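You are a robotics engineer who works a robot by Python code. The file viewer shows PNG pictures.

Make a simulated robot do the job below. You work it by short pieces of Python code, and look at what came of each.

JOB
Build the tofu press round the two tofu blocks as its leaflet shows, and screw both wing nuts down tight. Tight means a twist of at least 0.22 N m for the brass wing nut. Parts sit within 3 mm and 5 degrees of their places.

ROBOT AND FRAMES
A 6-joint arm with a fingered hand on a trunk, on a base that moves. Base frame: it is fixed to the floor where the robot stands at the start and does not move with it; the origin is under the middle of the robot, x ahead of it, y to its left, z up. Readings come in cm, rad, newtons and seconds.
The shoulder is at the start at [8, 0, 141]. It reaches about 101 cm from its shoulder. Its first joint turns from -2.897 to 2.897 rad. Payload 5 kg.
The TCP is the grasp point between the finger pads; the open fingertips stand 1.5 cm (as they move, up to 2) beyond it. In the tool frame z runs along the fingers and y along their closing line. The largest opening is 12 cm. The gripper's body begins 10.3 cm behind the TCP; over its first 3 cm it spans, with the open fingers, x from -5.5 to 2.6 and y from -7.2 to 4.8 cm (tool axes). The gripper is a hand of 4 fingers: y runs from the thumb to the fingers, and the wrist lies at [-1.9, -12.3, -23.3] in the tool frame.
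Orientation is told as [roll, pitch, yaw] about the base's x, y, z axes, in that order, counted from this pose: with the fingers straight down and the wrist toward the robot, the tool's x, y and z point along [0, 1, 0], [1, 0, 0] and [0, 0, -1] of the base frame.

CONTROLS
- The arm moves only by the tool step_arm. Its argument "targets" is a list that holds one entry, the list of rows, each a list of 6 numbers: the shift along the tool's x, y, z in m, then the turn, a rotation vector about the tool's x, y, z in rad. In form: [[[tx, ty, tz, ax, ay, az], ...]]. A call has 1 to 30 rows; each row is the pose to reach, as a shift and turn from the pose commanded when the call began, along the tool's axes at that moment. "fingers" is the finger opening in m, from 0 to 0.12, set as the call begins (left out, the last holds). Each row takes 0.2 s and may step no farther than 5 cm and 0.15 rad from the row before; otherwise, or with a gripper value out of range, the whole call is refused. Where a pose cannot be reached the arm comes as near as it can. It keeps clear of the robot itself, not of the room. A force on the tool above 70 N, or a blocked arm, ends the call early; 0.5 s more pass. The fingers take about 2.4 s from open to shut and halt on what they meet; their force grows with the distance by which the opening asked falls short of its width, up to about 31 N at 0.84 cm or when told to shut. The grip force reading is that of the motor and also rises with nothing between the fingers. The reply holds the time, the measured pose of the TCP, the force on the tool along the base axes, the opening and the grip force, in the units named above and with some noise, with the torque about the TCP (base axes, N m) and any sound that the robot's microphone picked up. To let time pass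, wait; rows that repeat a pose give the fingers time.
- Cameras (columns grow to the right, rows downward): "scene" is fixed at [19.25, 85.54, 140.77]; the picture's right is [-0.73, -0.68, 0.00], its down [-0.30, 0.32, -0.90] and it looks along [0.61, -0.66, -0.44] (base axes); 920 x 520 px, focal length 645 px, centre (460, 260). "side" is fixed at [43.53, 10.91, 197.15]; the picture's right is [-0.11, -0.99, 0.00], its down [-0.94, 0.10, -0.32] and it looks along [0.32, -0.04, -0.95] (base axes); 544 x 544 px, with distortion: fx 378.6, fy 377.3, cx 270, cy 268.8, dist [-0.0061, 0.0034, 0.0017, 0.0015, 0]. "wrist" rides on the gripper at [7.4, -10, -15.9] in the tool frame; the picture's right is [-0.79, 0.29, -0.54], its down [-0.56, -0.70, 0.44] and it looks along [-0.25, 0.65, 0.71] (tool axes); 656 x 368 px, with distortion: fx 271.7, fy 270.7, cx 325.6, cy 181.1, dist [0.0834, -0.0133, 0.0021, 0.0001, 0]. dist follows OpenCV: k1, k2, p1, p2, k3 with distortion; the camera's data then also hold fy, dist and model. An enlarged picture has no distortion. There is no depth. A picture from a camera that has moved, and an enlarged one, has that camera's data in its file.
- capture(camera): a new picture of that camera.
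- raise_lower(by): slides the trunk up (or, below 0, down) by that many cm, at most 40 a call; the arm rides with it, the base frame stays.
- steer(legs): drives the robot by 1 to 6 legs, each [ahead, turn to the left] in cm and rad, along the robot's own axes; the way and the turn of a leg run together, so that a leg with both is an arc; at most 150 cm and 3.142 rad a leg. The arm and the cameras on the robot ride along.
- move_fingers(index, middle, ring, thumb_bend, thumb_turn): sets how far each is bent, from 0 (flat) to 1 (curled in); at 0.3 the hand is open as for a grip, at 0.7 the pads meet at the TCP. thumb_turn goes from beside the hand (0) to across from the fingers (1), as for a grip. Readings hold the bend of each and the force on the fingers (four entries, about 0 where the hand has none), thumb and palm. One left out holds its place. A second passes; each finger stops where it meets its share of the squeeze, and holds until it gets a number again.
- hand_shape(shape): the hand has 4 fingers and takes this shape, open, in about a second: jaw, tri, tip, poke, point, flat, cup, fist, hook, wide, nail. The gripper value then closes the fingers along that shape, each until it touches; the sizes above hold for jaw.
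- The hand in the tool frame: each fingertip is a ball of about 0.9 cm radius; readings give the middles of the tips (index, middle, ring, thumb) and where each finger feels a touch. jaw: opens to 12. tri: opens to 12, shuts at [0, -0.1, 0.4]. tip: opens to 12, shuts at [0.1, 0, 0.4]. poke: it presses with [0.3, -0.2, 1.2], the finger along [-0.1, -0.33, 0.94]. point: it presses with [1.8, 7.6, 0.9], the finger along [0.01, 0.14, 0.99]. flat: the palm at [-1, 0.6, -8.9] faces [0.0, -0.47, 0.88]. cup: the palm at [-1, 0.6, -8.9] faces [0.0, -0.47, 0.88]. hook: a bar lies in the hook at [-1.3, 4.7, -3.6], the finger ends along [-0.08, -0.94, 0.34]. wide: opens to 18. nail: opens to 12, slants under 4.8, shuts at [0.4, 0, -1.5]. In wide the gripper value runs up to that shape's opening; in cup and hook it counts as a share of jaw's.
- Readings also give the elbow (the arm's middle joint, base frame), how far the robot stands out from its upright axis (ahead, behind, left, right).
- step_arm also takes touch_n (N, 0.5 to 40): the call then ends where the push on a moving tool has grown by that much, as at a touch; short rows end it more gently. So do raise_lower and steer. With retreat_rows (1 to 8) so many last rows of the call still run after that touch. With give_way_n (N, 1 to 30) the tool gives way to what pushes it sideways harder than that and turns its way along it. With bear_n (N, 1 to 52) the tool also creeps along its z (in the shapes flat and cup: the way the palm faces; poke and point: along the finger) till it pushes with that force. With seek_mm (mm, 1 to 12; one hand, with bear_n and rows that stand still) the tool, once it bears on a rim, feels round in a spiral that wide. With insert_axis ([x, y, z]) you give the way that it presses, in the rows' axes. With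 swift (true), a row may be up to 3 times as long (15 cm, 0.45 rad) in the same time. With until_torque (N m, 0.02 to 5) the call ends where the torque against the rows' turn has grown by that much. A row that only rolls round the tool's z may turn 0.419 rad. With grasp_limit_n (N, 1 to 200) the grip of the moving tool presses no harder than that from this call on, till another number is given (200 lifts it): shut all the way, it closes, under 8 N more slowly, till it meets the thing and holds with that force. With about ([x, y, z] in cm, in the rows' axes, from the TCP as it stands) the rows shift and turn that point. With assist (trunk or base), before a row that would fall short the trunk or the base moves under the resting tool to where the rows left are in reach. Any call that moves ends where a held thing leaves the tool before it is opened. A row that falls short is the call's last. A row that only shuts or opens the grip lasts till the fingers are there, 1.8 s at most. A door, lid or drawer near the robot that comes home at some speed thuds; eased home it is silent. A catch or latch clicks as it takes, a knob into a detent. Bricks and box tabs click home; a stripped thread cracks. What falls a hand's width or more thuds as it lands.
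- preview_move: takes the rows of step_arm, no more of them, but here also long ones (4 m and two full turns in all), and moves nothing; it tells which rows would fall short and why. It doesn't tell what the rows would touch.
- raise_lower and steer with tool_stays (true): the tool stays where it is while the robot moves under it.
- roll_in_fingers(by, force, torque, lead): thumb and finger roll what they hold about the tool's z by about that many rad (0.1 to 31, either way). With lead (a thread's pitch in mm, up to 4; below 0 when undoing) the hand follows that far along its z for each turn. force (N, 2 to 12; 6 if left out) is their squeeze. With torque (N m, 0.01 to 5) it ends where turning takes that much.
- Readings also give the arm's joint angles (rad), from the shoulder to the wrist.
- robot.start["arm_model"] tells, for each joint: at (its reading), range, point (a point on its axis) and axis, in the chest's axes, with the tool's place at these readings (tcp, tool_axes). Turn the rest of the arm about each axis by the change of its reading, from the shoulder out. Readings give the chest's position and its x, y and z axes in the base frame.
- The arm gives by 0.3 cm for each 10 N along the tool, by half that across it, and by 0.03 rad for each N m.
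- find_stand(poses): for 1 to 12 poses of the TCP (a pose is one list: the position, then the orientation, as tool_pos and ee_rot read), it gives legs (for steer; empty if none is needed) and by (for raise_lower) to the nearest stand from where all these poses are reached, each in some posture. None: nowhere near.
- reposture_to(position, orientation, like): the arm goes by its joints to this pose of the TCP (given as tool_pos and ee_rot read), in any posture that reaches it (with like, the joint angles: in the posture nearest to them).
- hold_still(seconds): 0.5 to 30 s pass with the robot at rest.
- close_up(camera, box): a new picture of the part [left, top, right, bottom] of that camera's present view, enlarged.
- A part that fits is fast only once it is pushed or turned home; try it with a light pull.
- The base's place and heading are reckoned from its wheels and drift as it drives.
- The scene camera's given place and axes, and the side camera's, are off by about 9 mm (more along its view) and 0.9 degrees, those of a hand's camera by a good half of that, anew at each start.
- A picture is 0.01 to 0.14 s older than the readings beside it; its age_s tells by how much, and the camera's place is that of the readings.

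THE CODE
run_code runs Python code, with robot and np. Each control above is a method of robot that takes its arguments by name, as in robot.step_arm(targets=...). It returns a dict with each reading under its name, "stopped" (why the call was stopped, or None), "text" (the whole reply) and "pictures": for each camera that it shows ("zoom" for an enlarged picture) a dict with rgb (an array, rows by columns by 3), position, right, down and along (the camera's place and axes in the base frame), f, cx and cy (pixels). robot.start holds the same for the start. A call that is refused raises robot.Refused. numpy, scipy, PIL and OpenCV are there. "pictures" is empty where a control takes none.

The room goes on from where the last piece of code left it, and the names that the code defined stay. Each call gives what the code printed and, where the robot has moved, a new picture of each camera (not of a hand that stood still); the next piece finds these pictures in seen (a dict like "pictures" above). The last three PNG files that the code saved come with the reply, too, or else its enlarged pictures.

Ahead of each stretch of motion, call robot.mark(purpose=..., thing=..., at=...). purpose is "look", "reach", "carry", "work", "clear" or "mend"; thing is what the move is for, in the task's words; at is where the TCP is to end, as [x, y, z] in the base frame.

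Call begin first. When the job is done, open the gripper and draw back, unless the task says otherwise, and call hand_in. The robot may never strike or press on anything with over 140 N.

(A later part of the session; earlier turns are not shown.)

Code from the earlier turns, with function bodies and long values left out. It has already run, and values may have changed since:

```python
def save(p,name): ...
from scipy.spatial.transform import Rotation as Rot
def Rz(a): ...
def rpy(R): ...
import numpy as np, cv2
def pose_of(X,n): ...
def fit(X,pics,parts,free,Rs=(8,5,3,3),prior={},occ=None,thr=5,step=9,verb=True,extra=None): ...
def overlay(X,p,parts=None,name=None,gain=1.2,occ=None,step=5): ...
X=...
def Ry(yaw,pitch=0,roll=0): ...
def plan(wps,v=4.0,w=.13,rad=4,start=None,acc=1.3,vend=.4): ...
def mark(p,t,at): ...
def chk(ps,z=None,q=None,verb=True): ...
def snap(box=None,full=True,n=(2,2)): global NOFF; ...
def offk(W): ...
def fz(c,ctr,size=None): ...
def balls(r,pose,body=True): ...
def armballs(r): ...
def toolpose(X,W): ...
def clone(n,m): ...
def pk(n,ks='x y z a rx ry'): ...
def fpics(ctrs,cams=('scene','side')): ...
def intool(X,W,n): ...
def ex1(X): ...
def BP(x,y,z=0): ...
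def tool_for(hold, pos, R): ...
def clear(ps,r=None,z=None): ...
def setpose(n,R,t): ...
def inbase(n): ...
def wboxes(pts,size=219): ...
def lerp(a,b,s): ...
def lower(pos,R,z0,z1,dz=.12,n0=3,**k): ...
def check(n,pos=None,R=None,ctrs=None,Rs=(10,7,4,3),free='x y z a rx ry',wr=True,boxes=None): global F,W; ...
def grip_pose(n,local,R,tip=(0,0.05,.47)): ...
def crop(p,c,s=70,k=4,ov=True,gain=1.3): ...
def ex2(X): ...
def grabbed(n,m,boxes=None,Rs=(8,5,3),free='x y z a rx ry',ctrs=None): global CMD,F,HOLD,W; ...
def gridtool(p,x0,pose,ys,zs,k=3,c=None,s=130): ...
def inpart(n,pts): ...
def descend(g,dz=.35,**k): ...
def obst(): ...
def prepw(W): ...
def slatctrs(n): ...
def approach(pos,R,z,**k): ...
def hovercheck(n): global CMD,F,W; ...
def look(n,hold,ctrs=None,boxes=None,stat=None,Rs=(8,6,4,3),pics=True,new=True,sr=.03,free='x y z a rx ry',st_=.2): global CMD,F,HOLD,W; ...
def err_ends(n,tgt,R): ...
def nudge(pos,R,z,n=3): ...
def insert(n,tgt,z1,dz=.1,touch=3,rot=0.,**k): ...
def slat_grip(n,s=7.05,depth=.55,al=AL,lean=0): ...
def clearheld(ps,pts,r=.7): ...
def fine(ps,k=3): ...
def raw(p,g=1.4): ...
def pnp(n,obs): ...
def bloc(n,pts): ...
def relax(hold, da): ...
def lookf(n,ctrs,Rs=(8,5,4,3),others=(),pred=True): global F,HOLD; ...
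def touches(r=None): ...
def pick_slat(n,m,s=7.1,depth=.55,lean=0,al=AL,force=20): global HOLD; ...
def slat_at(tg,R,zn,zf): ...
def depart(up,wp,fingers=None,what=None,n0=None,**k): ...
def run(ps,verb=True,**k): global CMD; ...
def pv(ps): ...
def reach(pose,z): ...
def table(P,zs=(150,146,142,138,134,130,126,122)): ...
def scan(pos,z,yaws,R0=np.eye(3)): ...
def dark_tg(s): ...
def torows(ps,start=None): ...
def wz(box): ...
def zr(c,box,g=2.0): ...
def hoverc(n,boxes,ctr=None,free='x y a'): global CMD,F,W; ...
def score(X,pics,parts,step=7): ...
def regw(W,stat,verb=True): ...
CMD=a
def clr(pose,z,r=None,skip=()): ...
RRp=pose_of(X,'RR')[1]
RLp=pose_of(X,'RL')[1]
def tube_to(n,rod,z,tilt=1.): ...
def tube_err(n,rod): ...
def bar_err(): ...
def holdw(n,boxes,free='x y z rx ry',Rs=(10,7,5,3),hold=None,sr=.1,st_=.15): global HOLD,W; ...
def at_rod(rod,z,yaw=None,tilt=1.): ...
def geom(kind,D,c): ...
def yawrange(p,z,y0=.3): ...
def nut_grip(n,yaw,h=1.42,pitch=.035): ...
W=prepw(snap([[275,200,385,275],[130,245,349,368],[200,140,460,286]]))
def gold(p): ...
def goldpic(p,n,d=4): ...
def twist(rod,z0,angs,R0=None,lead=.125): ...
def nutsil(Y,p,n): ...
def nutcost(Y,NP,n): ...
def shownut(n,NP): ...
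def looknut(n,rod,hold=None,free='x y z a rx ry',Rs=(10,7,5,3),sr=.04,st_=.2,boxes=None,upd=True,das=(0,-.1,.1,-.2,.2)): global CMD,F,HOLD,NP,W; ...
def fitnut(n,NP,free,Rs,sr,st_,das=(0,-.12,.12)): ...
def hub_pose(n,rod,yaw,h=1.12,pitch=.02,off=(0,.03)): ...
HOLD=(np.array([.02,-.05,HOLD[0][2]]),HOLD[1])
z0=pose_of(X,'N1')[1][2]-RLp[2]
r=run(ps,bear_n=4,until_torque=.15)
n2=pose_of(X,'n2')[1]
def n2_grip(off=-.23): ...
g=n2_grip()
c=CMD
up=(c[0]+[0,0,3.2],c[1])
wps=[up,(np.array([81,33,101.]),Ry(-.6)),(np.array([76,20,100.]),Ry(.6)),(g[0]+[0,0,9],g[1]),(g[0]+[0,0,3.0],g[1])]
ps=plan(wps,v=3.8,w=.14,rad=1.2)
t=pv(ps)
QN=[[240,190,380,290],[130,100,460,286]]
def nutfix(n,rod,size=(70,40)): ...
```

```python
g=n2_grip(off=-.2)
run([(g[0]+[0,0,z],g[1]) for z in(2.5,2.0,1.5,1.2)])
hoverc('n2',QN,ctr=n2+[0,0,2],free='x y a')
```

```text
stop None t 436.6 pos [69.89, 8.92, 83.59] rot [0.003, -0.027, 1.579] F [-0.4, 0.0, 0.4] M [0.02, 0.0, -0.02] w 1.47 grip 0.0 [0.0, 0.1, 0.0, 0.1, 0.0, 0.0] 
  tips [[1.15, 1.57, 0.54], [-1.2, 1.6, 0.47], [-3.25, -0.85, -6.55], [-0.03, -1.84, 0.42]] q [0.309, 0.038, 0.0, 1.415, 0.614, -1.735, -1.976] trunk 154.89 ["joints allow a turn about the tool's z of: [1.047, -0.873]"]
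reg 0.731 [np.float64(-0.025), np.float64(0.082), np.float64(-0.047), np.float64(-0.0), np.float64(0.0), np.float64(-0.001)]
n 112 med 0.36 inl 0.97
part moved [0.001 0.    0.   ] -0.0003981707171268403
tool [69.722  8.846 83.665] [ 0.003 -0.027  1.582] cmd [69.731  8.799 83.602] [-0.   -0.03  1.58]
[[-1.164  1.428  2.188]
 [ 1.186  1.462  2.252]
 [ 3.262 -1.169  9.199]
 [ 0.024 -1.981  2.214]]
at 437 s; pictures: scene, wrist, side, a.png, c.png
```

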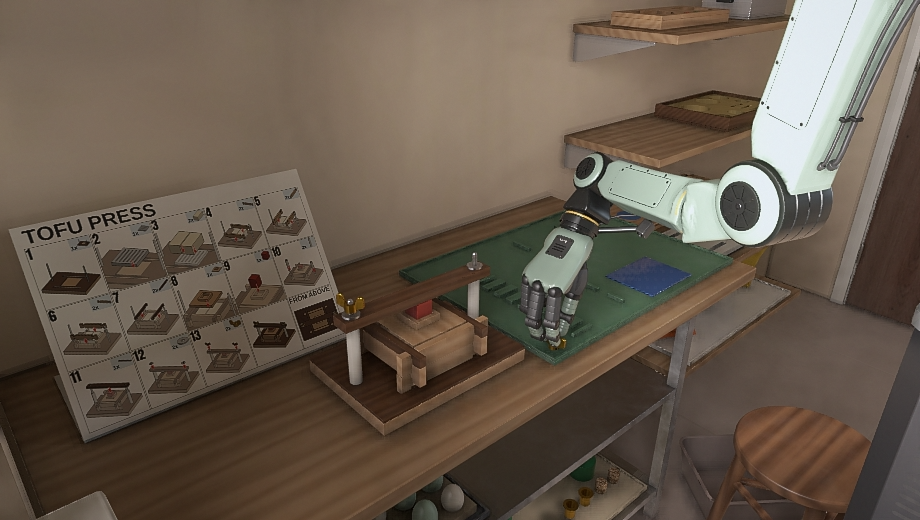

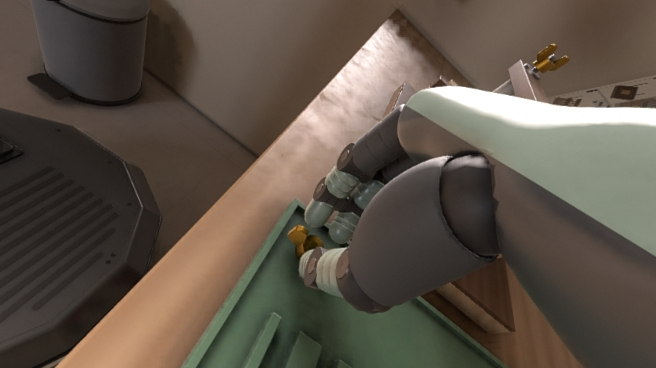

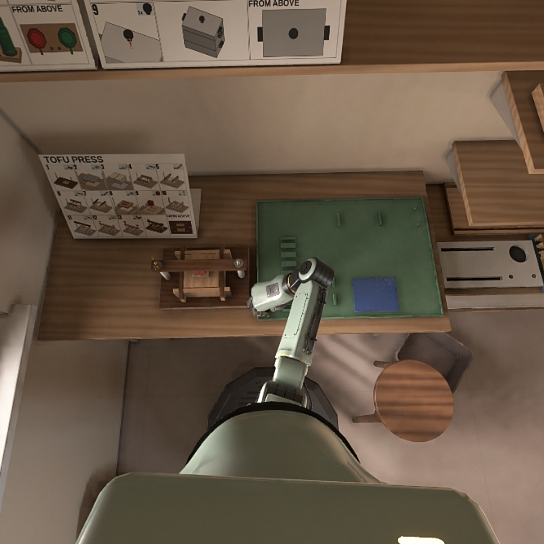

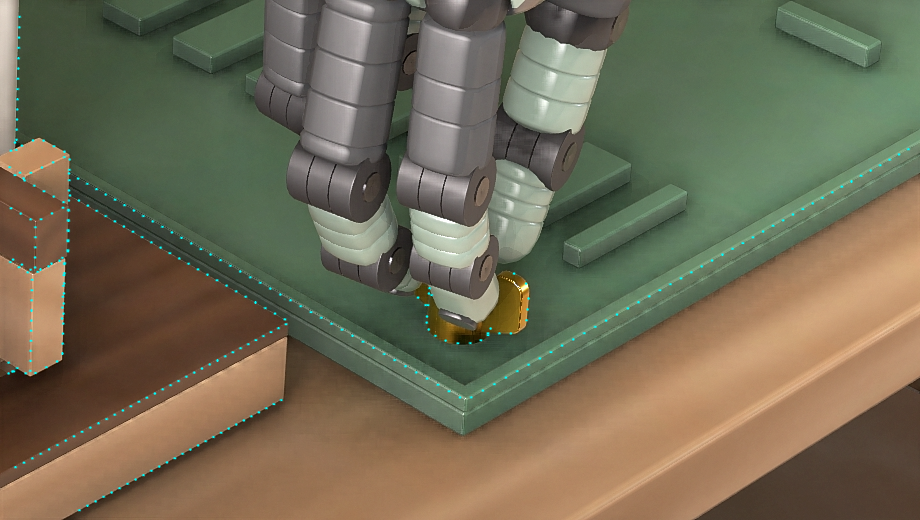

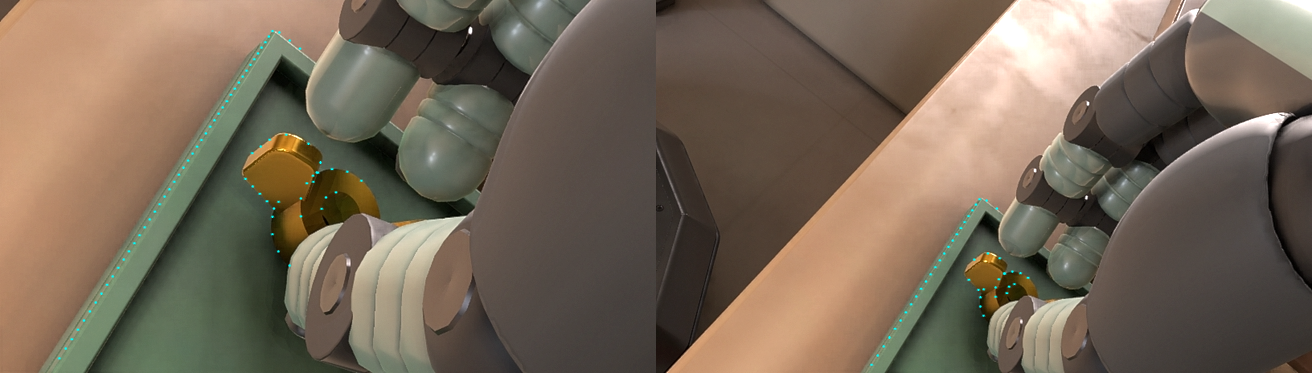

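```python
g=n2_grip(off=-.25)
ps=[(g[0]+[0,0,z],g[1]) for z in(.95,.6,.33,.17,.06,-.03,-.11,-.19,-.27)]
r=run(ps,touch_n=2)
print('height',CMD[0][2]-n2[2])
if CMD[0][2]-n2[2]<1.55:
    r=run([CMD]*4,fingers=0,grasp_limit_n=14)
QN=[[265,195,375,280],[130,100,460,286]]
save(raw(fz('scene',n2+[0,0,1],80),1.3),'a.png');save(robot.close_up(camera='wrist',box=[265,190,375,280])['pictures']['zoom']['rgb'],'b.png')
```

```text
stop stopped in row 8: the force on the tool changed by as much as was asked; the commanded pose now lies on the row's line, as far along as the tool got t 438.7 pos [69.71, 8.81, 82.38] rot [-0.006, -0.032, 1.582] F [0.4, 0.7, 0.5] M [-0.02, -0.02, 0.0] w 1.48 grip 0.1 [0.1, 0.1, 0.0, 0.0, 0.5, 0.0] 
  tips [[1.15, 1.57, 0.54], [-1.2, 1.6, 0.47], [-3.25, -0.85, -6.55], [-0.03, -1.84, 0.42]] q [0.318, 0.045, 0.0, 1.368, 0.614, -1.705, -2.009] trunk 155.02 ['touch: [-, -, -, [0.5, -2.18, 1.58]]', "joints allow a turn about the tool's z of: [1.047, -1.222]", "stopped in row 8: the force on the tool changed by as much as was asked; the commanded pose now lies on the row's line, as far along as the tool got"]
height 1.4465718916363102
stop None t 440.2 pos [69.72, 8.81, 82.38] rot [-0.006, -0.032, 1.582] F [-0.6, 0.9, -0.7] M [0.02, 0.02, 0.02] w 0.97 grip 14.3 [6.6, 8.2, 0.0, 0.0, 12.4, 0.0] 
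  tips [[1.12, 1.29, 0.5], [-1.0, 1.37, 0.44], [-3.23, -0.7, -7.52], [0.12, -1.35, 0.31]] q [0.318, 0.045, 0.0, 1.368, 0.616, -1.705, -2.011] trunk 155.02 ['mean force: [-0.07, 0.09, 0.33]', 'touch: [[0.62, 0.99, 0.51], [-0.72, 0.89, 0.51], -, [-0.02, -0.58, 0.25]]', "joints allow a turn about the tool's z of: [1.047, -1.222]"]
at 440 s; pictures: scene, wrist, side, a.png, b.png
```

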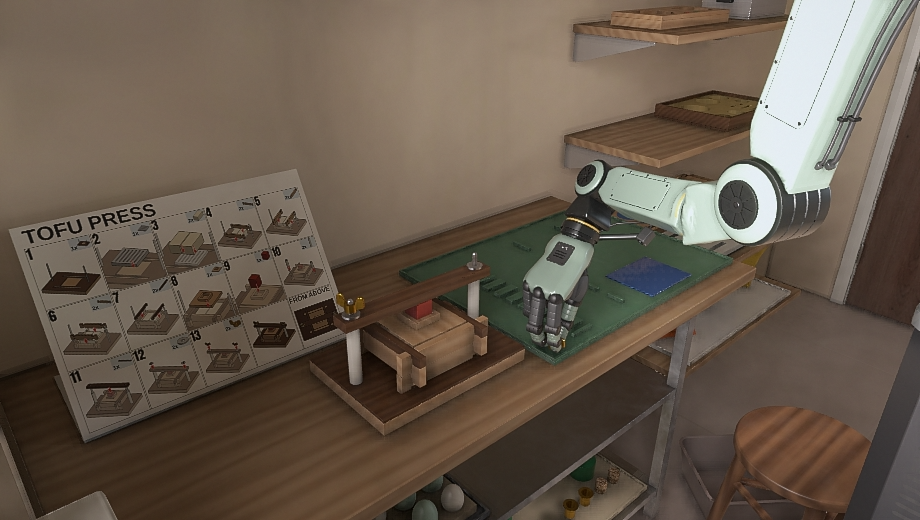

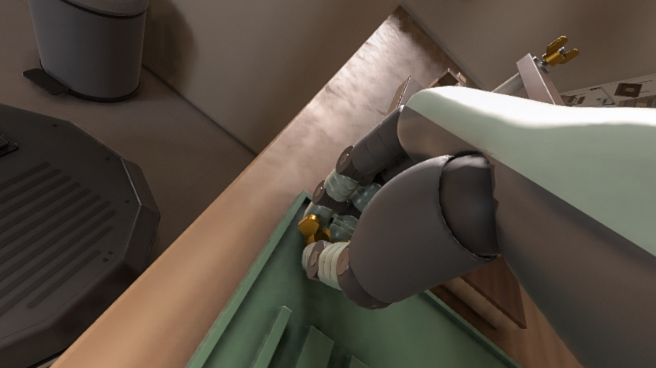

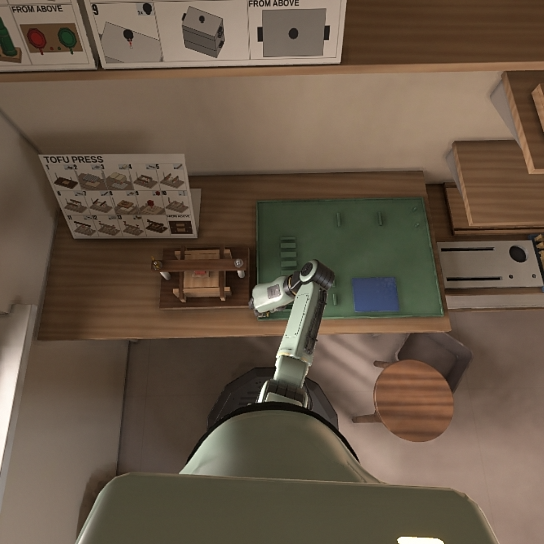

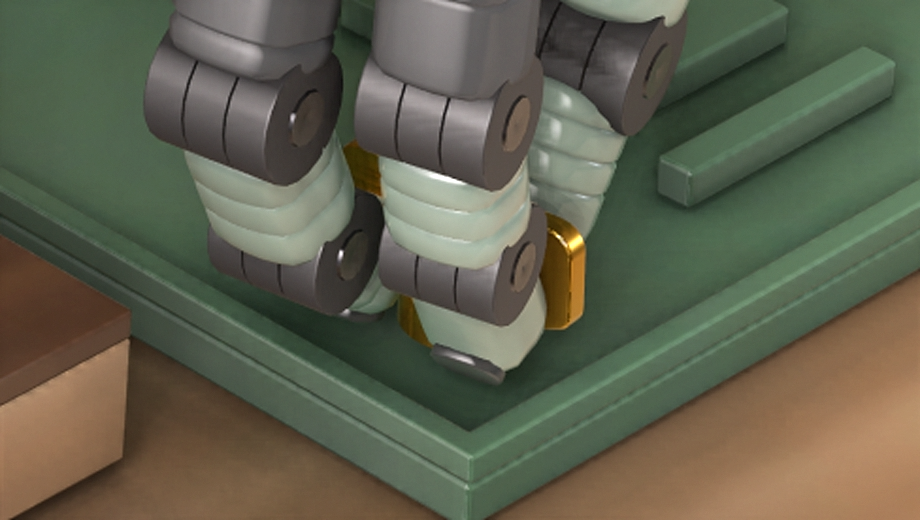

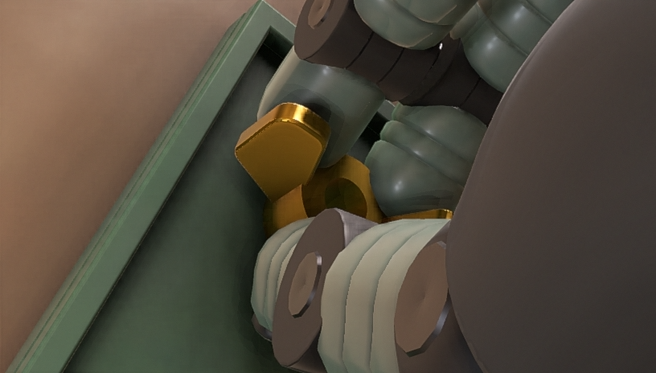

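```python
clone('n2','N2')
def holdnut(n,hold,free='x y z a rx ry'):
    global W,HOLD,NP
    W=prepw(snap([[275,200,385,275]]));X.update({k:0. for k in offk(W)});tp=toolpose(X,W)
    setpose(n,tp[1]@hold[1],tp[0]+tp[1]@hold[0]);NP=[goldpic(W[1],n)]
    sd=fitnut(n,NP,free,(10,7,5,3),.05,.06,das=(0,-.08,.08))
    HOLD=intool(X,W,n);print('hold',HOLD[0],HOLD[1][:,2],'sd',np.array(list(sd.values())));save(overlay(X,NP[0],parts=[n],step=6,gain=1.4),'c.png')
Rn,tn=pose_of(X,'N2');holdnut('N2',(CMD[1].T@(tn-CMD[0]),CMD[1].T@Rn))
mark('carry','wing nut',RRp+[0,0,13.7]);c=CMD
run([(c[0]+[0,-.05*z,z],c[1]) for z in(.5,1.3,2.2,3)])
holdnut('N2',HOLD)
```

```text
outside, score (np.float64(0.007), np.float64(0.588))
hold [-0.055  0.307  1.471] [-0.004  0.119 -0.993] sd [0.027 0.031 0.044 0.011 0.012 0.012]
stop None t 441.5 pos [69.73, 8.55, 85.44] rot [-0.006, -0.032, 1.582] F [0.2, 1.0, -0.8] M [0.0, -0.02, -0.02] w 0.96 grip 13.6 [7.0, 9.0, 0.0, 0.0, 12.9, 0.0] 
  tips [[1.12, 1.29, 0.5], [-1.0, 1.37, 0.44], [-3.28, -0.45, -7.78], [0.12, -1.35, 0.31]] q [0.321, 0.028, 0.0, 1.478, 0.625, -1.782, -1.958] trunk 155.02 ['touch: [[0.55, 0.89, 0.48], [-0.7, 0.94, 0.47], -, [-0.11, -0.58, 0.38]]', "joints allow a turn about the tool's z of: [1.047, -0.698]"]
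outside, score (np.float64(0.009), np.float64(0.583))
hold [-0.015  0.276  1.49 ] [-0.036  0.117 -0.993] sd [0.029 0.031 0.044 0.01  0.011 0.012]
at 441 s; pictures: scene, wrist, side, c.png
```

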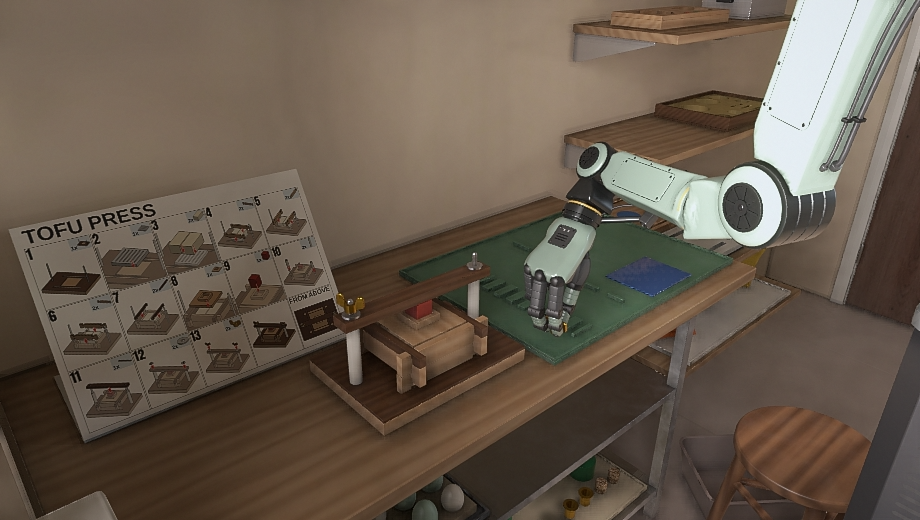

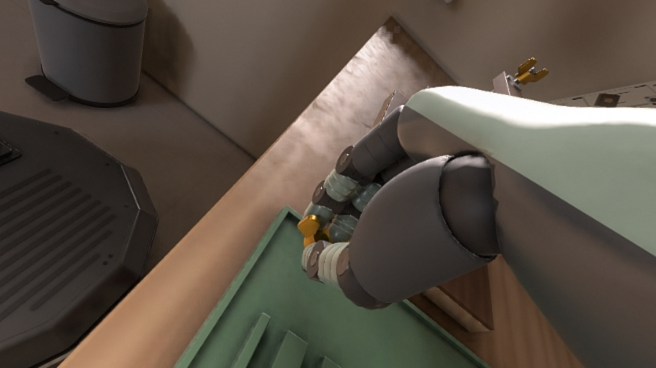

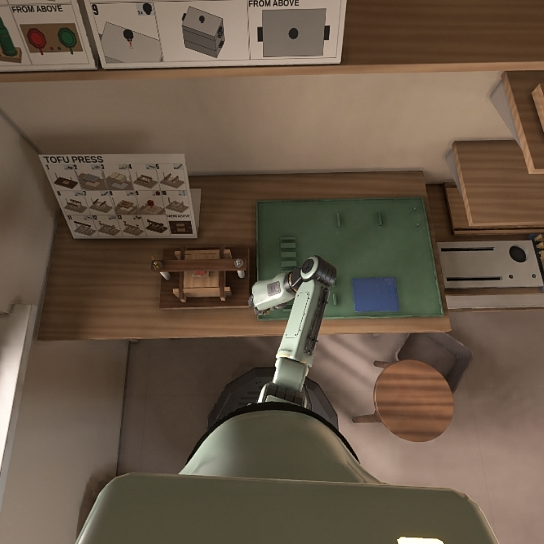

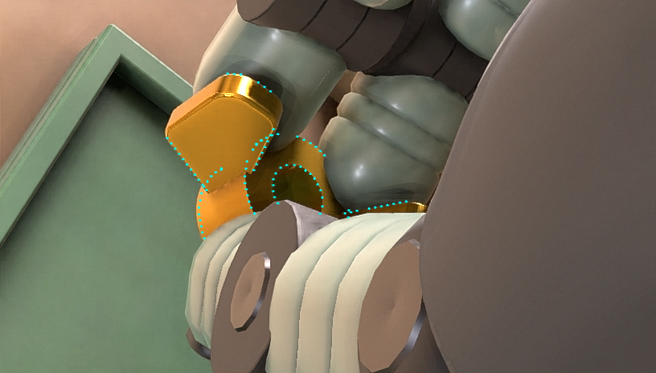

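```python
HOLD=(np.array([-.03,.24,1.48]),Rot.from_rotvec(np.cross(HOLD[1][:,2],[-.02,.117,-.993])).as_matrix()@HOLD[1])
hov=at_rod(RRp,X['rodH']+1.0,yaw=1.25,tilt=1);c=CMD;print(rpy(hov[1]))
wps=[(np.array([73,8.5,95.]),Ry(1.4)),(hov[0]+[-3,-2.5,2.8],hov[1]),(hov[0]+[0,0,2.3],hov[1]),hov]
ps=plan(wps,v=2.6,w=.08,rad=2.5,acc=.7,vend=.3);print(len(ps));chk(ps);clear(ps[:-4]);t=pv(ps);assert 'every row' in t
run(ps)
QN3=[[275,200,385,275],[90,120,309,243],[130,200,390,346]]
looknut('N2',RRp,HOLD,Rs=(14,10,7,5,3),das=(0,-.1,.1))
```

```text
[-0.02  -0.117  1.251]
14
rows 14 maxerr 0.01 qmin [ 0.15  0.02  1.5   0.63 -1.88 -1.94] qmax [ 0.33  0.14  1.83  0.79 -1.71 -1.3 ] maxdq 0.09 elbow low [ 41.  10. 114.] elbow end [ 46.   9. 115.]
clear {'RR': (3.8, 10)}
every row is in reach
fingertips at the last pose, as now bent (base frame): [[81.1, 17.2, 98.8], [83.2, 16.6, 98.9], [84.2, 13.3, 106.9], [81.2, 14.4, 98.7]]
stop None t 444.6 pos [81.71, 15.59, 99.11] rot [-0.016, -0.115, 1.247] F [-0.4, 0.0, -0.6] M [0.0, 0.04, -0.03] w 0.98 grip 14.6 [5.5, 8.0, 0.0, 0.0, 12.6, 0.0] 
  tips [[1.19, 1.22, 0.4], [-1.16, 1.32, 0.43], [-3.28, -0.45, -7.78], [0.02, -1.31, 0.25]] q [0.141, 0.141, 0.0, 1.71, 0.764, -1.705, -1.326] trunk 155.02 ['touch: [[0.63, 0.95, 0.47], [-0.67, 0.92, 0.56], -, [0.05, -0.65, 0.45]]', "joints allow a turn about the tool's z of: [2.793, -0.524]"]
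outside, score (np.float64(0.009), np.float64(0.633))
tool [81.712 15.678 99.113] [-0.014 -0.118  1.245] cmd [81.555 15.445 99.219] [-0.02  -0.117  1.251]
hold [0.085 0.202 1.346] [-0.076  0.091 -0.993] sd [0.016 0.02  0.018 0.007 0.01  0.009]
foot [ 0.023  0.222 14.896] axis [ 0.051 -0.046]
nut yaw -0.304 rel 0.023
at 445 s; pictures: scene, wrist, side, a.png, c.png
```

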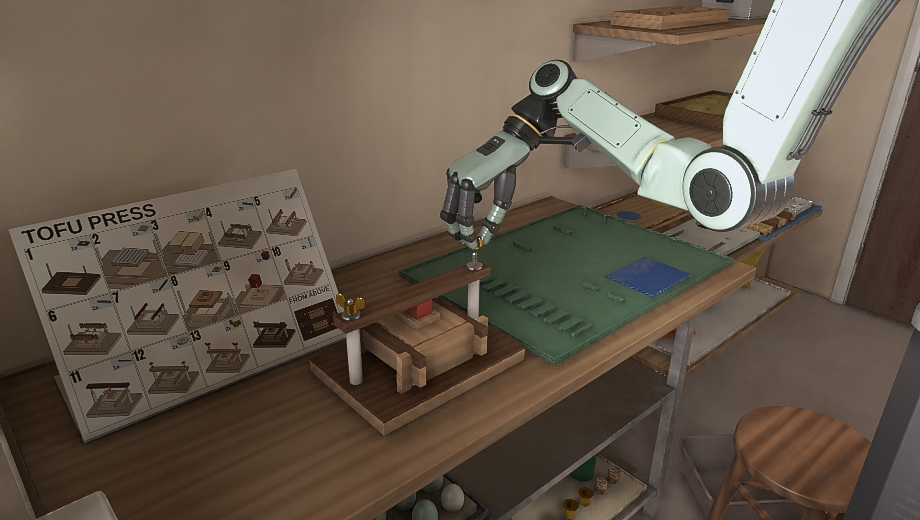

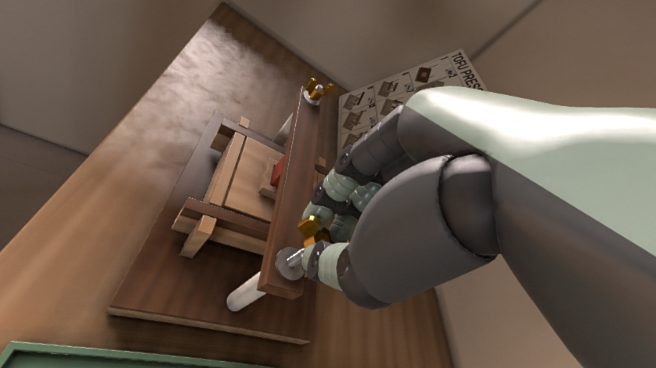

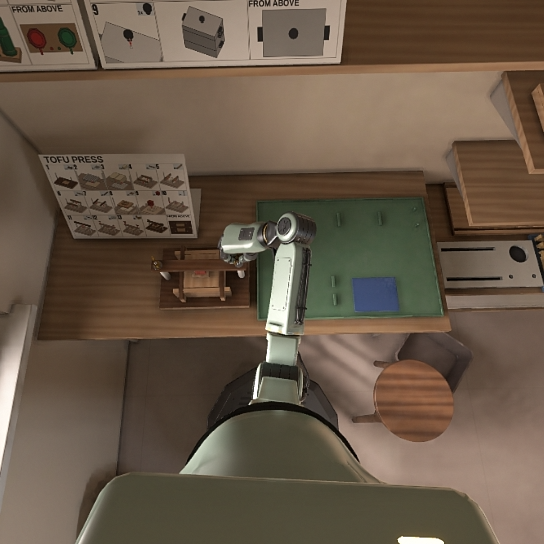

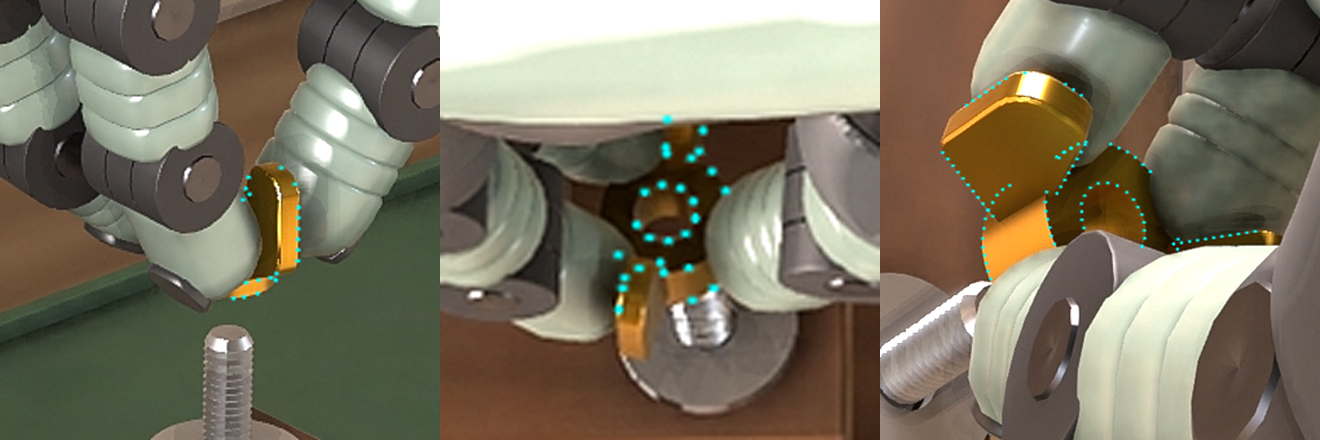

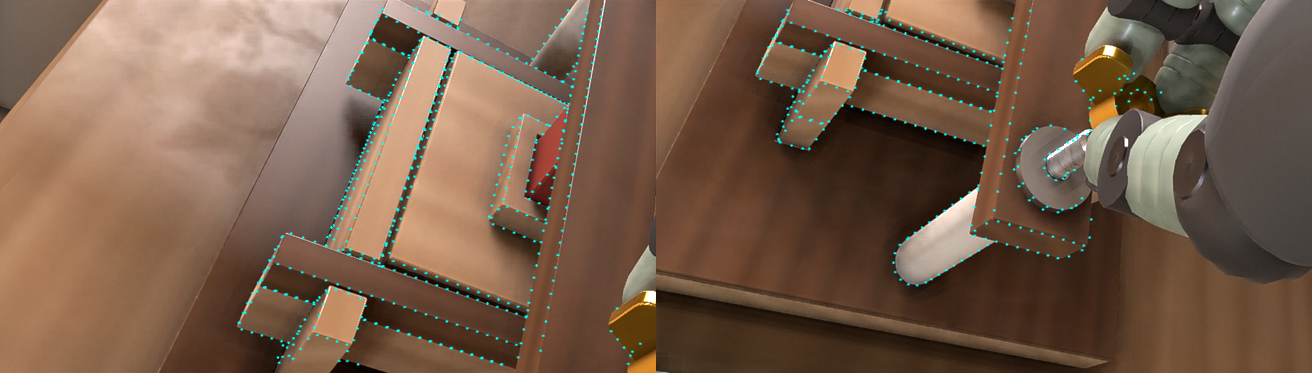

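```python
a=at_rod(RRp,X['rodH']+.2,tilt=.9);print(rpy(a[1]))
ps=plan([(a[0]+[0,0,.3],a[1]),a],v=.35,w=.025,rad=.1,acc=.3,vend=.15);print(len(ps));t=pv(ps);assert 'every row' in t
run(ps)
looknut('N2',RRp,HOLD,Rs=(8,5,3),das=(0,))
```

```text
[-0.07  -0.093  1.251]
4
every row is in reach
fingertips at the last pose, as now bent (base frame): [[80.9, 17.0, 98.0], [83.1, 16.3, 98.2], [83.8, 13.4, 106.3], [81.2, 14.2, 98.0]]
stop None t 445.6 pos [81.62, 15.51, 98.31] rot [-0.079, -0.093, 1.25] F [-0.7, 0.7, -0.7] M [-0.01, -0.01, -0.01] w 0.98 grip 13.8 [5.5, 8.1, 0.1, 0.0, 12.5, 0.0] 
  tips [[1.19, 1.22, 0.4], [-1.16, 1.32, 0.43], [-3.28, -0.45, -7.78], [0.02, -1.31, 0.25]] q [0.131, 0.108, 0.0, 1.74, 0.73, -1.658, -1.367] trunk 155.02 ['touch: [[0.6, 0.94, 0.37], [-0.76, 0.9, 0.5], -, [-0.03, -0.56, 0.44]]', "joints allow a turn about the tool's z of: [2.967, -0.698]"]
outside, score (np.float64(0.007), np.float64(0.643))
tool [81.665 15.445 98.274] [-0.074 -0.094  1.249] cmd [81.629 15.51  98.302] [-0.07  -0.093  1.251]
hold [0.088 0.194 1.334] [-0.077  0.091 -0.993] sd [0.017 0.021 0.019 0.007 0.011 0.009]
foot [ 0.035 -0.073 14.057] axis [ 0.002 -0.004]
nut yaw -0.305 rel 0.017
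at 446 s; pictures: scene, wrist, side, a.png, c.png
```

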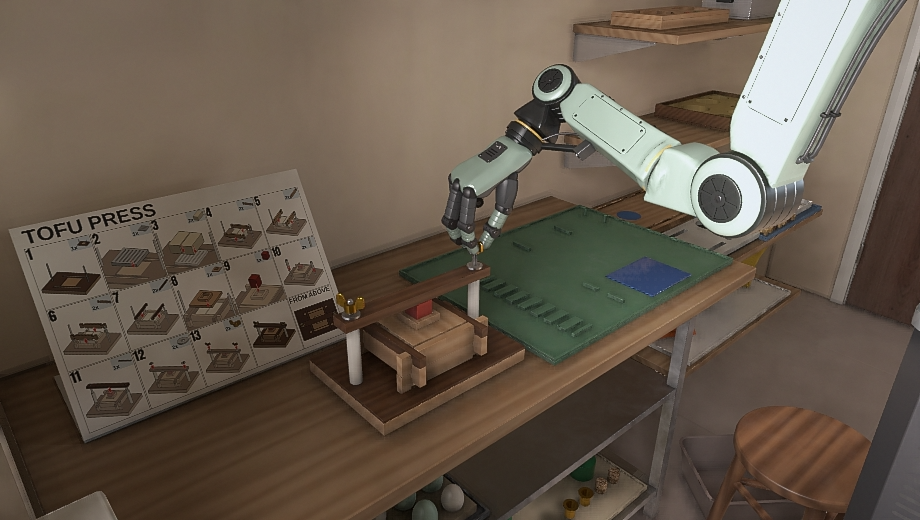

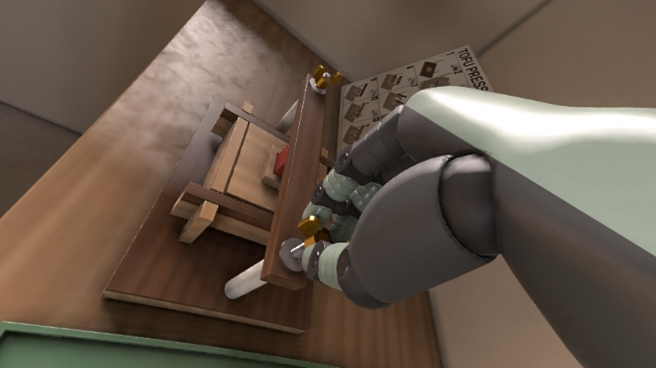

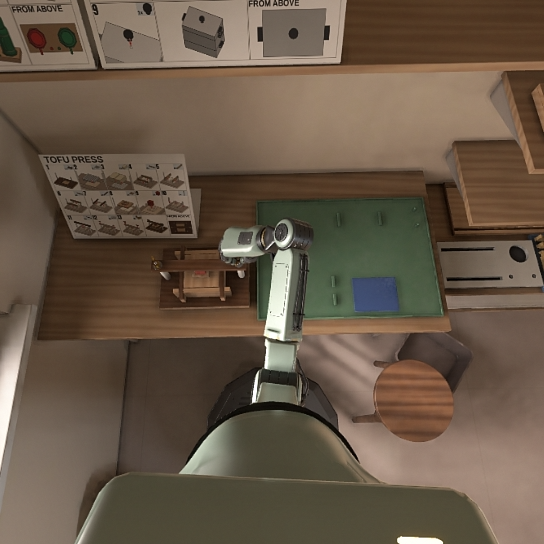

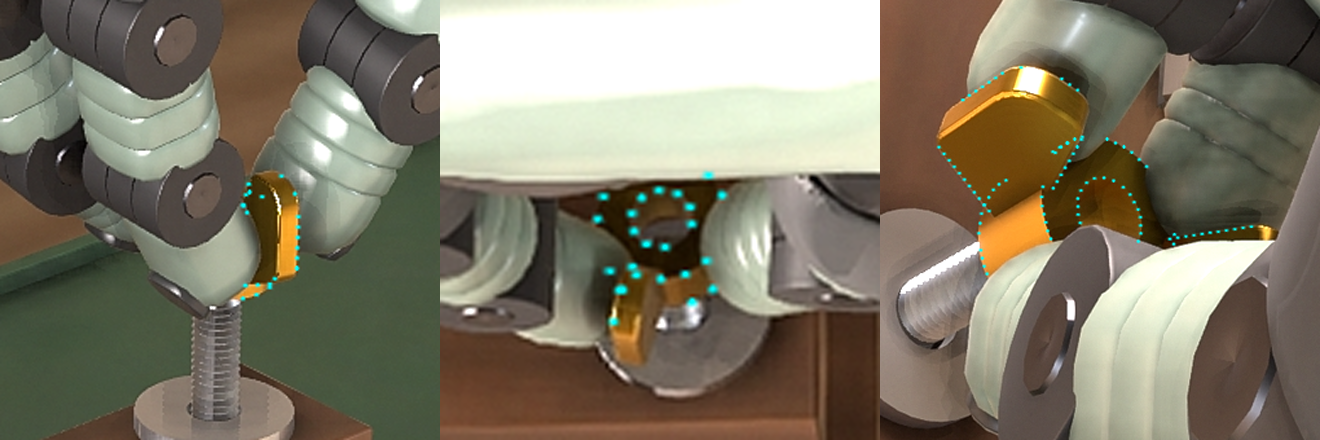

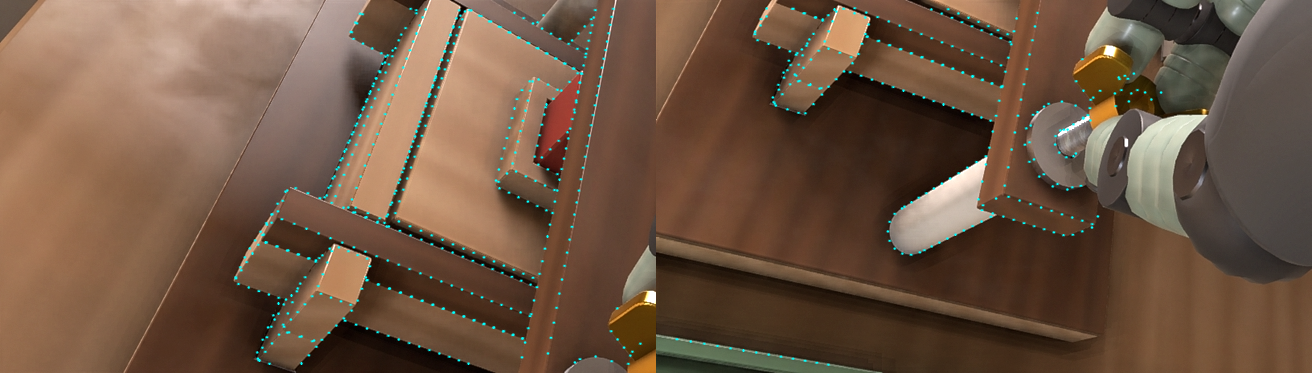

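```python
zs=np.r_[[14.0,13.93,13.86,13.79,13.72,13.64,13.54,13.4,13.2,13.0,12.8,12.6,12.45],np.arange(12.35,11.85,-.08)]
ps=[at_rod(RRp,z,tilt=0) for z in zs]
r=run(ps,touch_n=4)
looknut('N2',RRp,HOLD,Rs=(14,10,7,5,3),das=(0,-.1,.1))
```

```text
stop stopped in row 20: the force on the tool changed by as much as was asked; the commanded pose now lies on the row's line, as far along as the tool got t 450.2 pos [81.7, 15.42, 96.47] rot [-0.079, -0.093, 1.25] F [0.2, 0.2, 1.4] M [0.02, -0.03, 0.0] w 1.0 grip 14.1 [6.2, 8.8, 0.0, 0.1, 12.3, 0.0] 
  tips [[1.19, 1.22, 0.4], [-1.16, 1.32, 0.43], [-3.28, -0.45, -7.78], [0.09, -1.32, 0.32]] q [0.131, 0.101, 0.0, 1.695, 0.728, -1.618, -1.401] trunk 155.02 ['touch: [[0.6, 0.91, 0.33], [-0.72, 0.95, 0.44], -, [-0.03, -0.58, 0.44]]', "joints allow a turn about the tool's z of: [2.967, -0.698]", "stopped in row 20: the force on the tool changed by as much as was asked; the commanded pose now lies on the row's line, as far along as the tool got"]
outside, score (np.float64(0.002), np.float64(0.59))
tool [81.654 15.524 96.406] [-0.074 -0.092  1.25 ] cmd [81.556 15.339 96.362] [-0.076 -0.091  1.248]
hold [0.124 0.177 1.31 ] [-0.092  0.087 -0.992] sd [0.018 0.025 0.022 0.012 0.013 0.01 ]
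foot [-0.018 -0.002 12.209] axis [ 0.016 -0.01 ]
nut yaw -0.358 rel -0.037
at 450 s; pictures: scene, wrist, side, a.png, c.png
```

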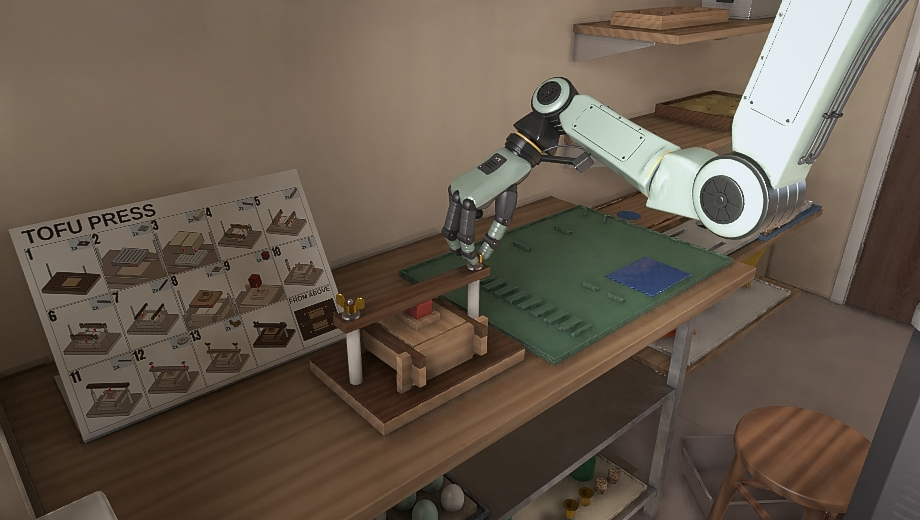

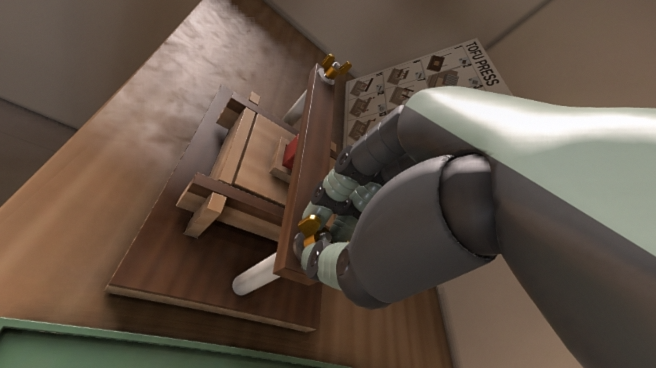

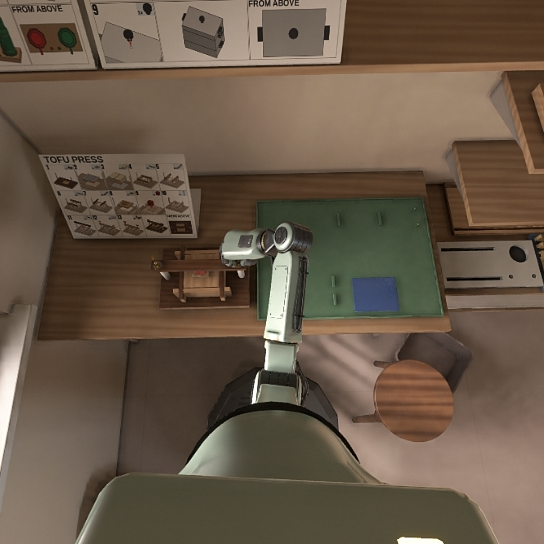

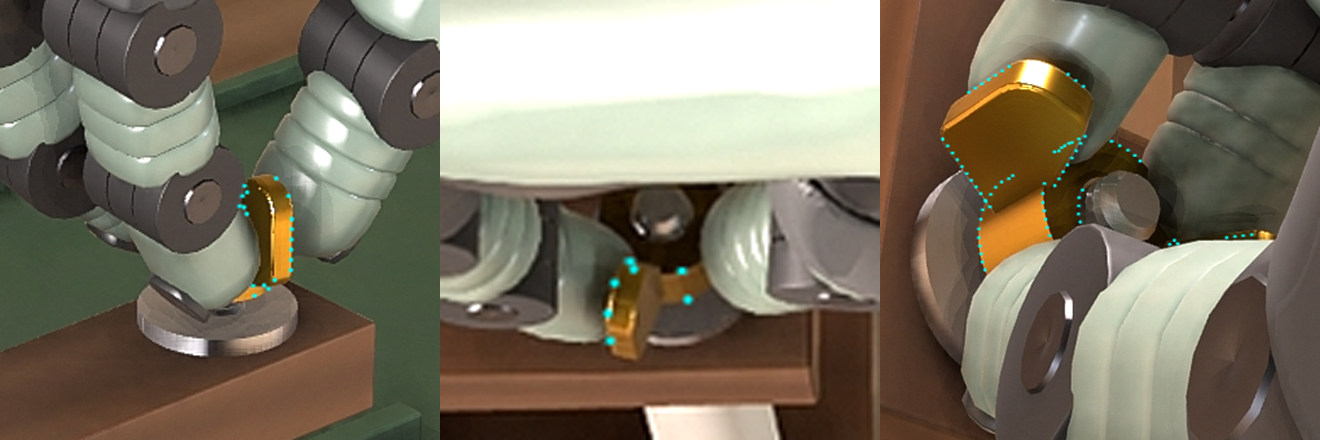

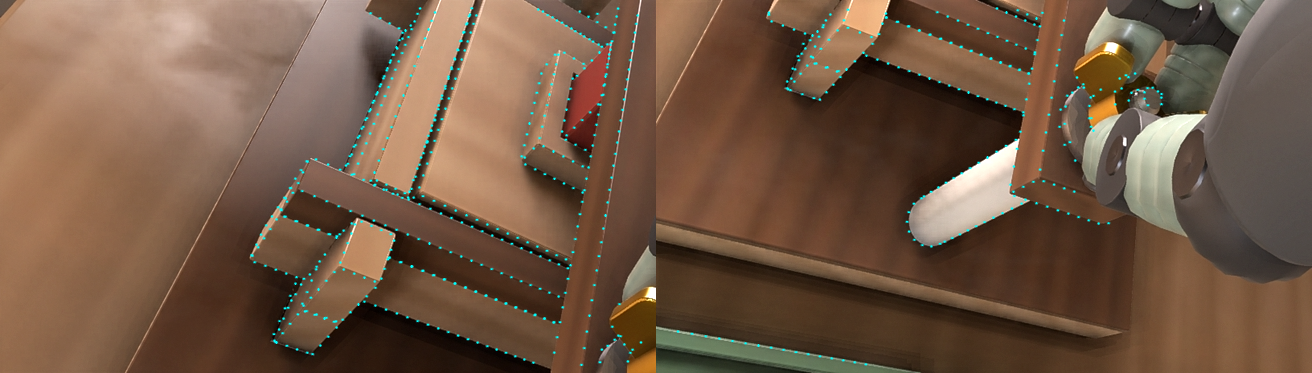

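```python
z0=pose_of(X,'N2')[1][2]-RRp[2];aR0=X['N2.a']
for tot in(2.7,2.55,2.4,2.2):
    angs=np.r_[0,0,.05,np.linspace(.15,tot-.08,int(np.ceil((tot-.23)/.135))+1),tot]
    ps=twist(RRp,z0,angs);e,Q=chk(ps)
    if e<.05 and Q[:,4].min()>-1.95 and 'every row' in pv(ps):break
print(tot,len(ps));clear(ps[-3:])
mark('work','wing nut',ps[-1][0])
r=run(ps,bear_n=4,until_torque=.15);print([l for l in r['text'].split('\n') if ':' not in l or 'sound' in l])
looknut('N2',RRp,HOLD,Rs=(14,10,7,5,3),st_=.3,boxes=[[275,200,385,275],[130,100,349,223],[200,220,460,366]],das=(0,.12,.24))
```

```text
rows 24 maxerr 0.0 qmin [-0.52 -0.17  1.52 -0.76 -1.96 -1.4 ] qmax [ 0.13  0.23  1.98  0.73 -1.07  1.62] maxdq 0.21 elbow low [ 36.  11. 114.] elbow end [ 48.  17. 116.]
rows 23 maxerr 0.0 qmin [-0.52 -0.17  1.59 -0.76 -1.88 -1.4 ] qmax [ 0.13  0.18  1.98  0.73 -1.07  1.5 ] maxdq 0.21 elbow low [ 36.  11. 114.] elbow end [ 46.  16. 116.]
every row is in reach
fingertips at the last pose, as now bent (base frame): [[83.0, 15.2, 96.0], [80.8, 14.5, 96.2], [78.6, 16.5, 104.3], [81.3, 17.3, 96.0]]
2.55 23
clear {'RR': (0.2, 0)}
stop None t 455.1 pos [81.71, 16.19, 96.43] rot [-0.065, -0.095, -1.294] F [2.9, 3.1, 2.7] M [0.05, -0.02, 0.03] w 1.04 grip 13.9 [6.8, 6.8, 0.0, 0.1, 12.0, 0.1] 
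  tips [[1.19, 1.22, 0.4], [-1.19, 1.12, 0.32], [-3.28, -0.45, -7.78], [0.09, -1.32, 0.32]] q [-0.525, 0.173, 0.0, 1.599, -0.763, -1.868, 1.503] trunk 154.99 ['touch: [[0.68, 0.95, 0.45], [-0.98, 0.77, 0.38], -, [-0.1, -0.59, 0.27]]', "joints allow a turn about the tool's z of: [0.175, -3.142]"]
[]
outside, score (np.float64(0.003), np.float64(0.531))
tool [81.69  16.183 96.217] [-0.069 -0.094 -1.288] cmd [81.637 16.179 96.255] [-0.065 -0.095 -1.295]
hold [0.07  0.202 1.191] [-0.078  0.11  -0.991] sd [0.019 0.024 0.02  0.009 0.011 0.01 ]
foot [ 0.025  0.063 12.145] axis [-0.004 -0.018]
nut yaw -2.776 rel 0.082
at 455 s; pictures: scene, wrist, side, a.png, c.png
```

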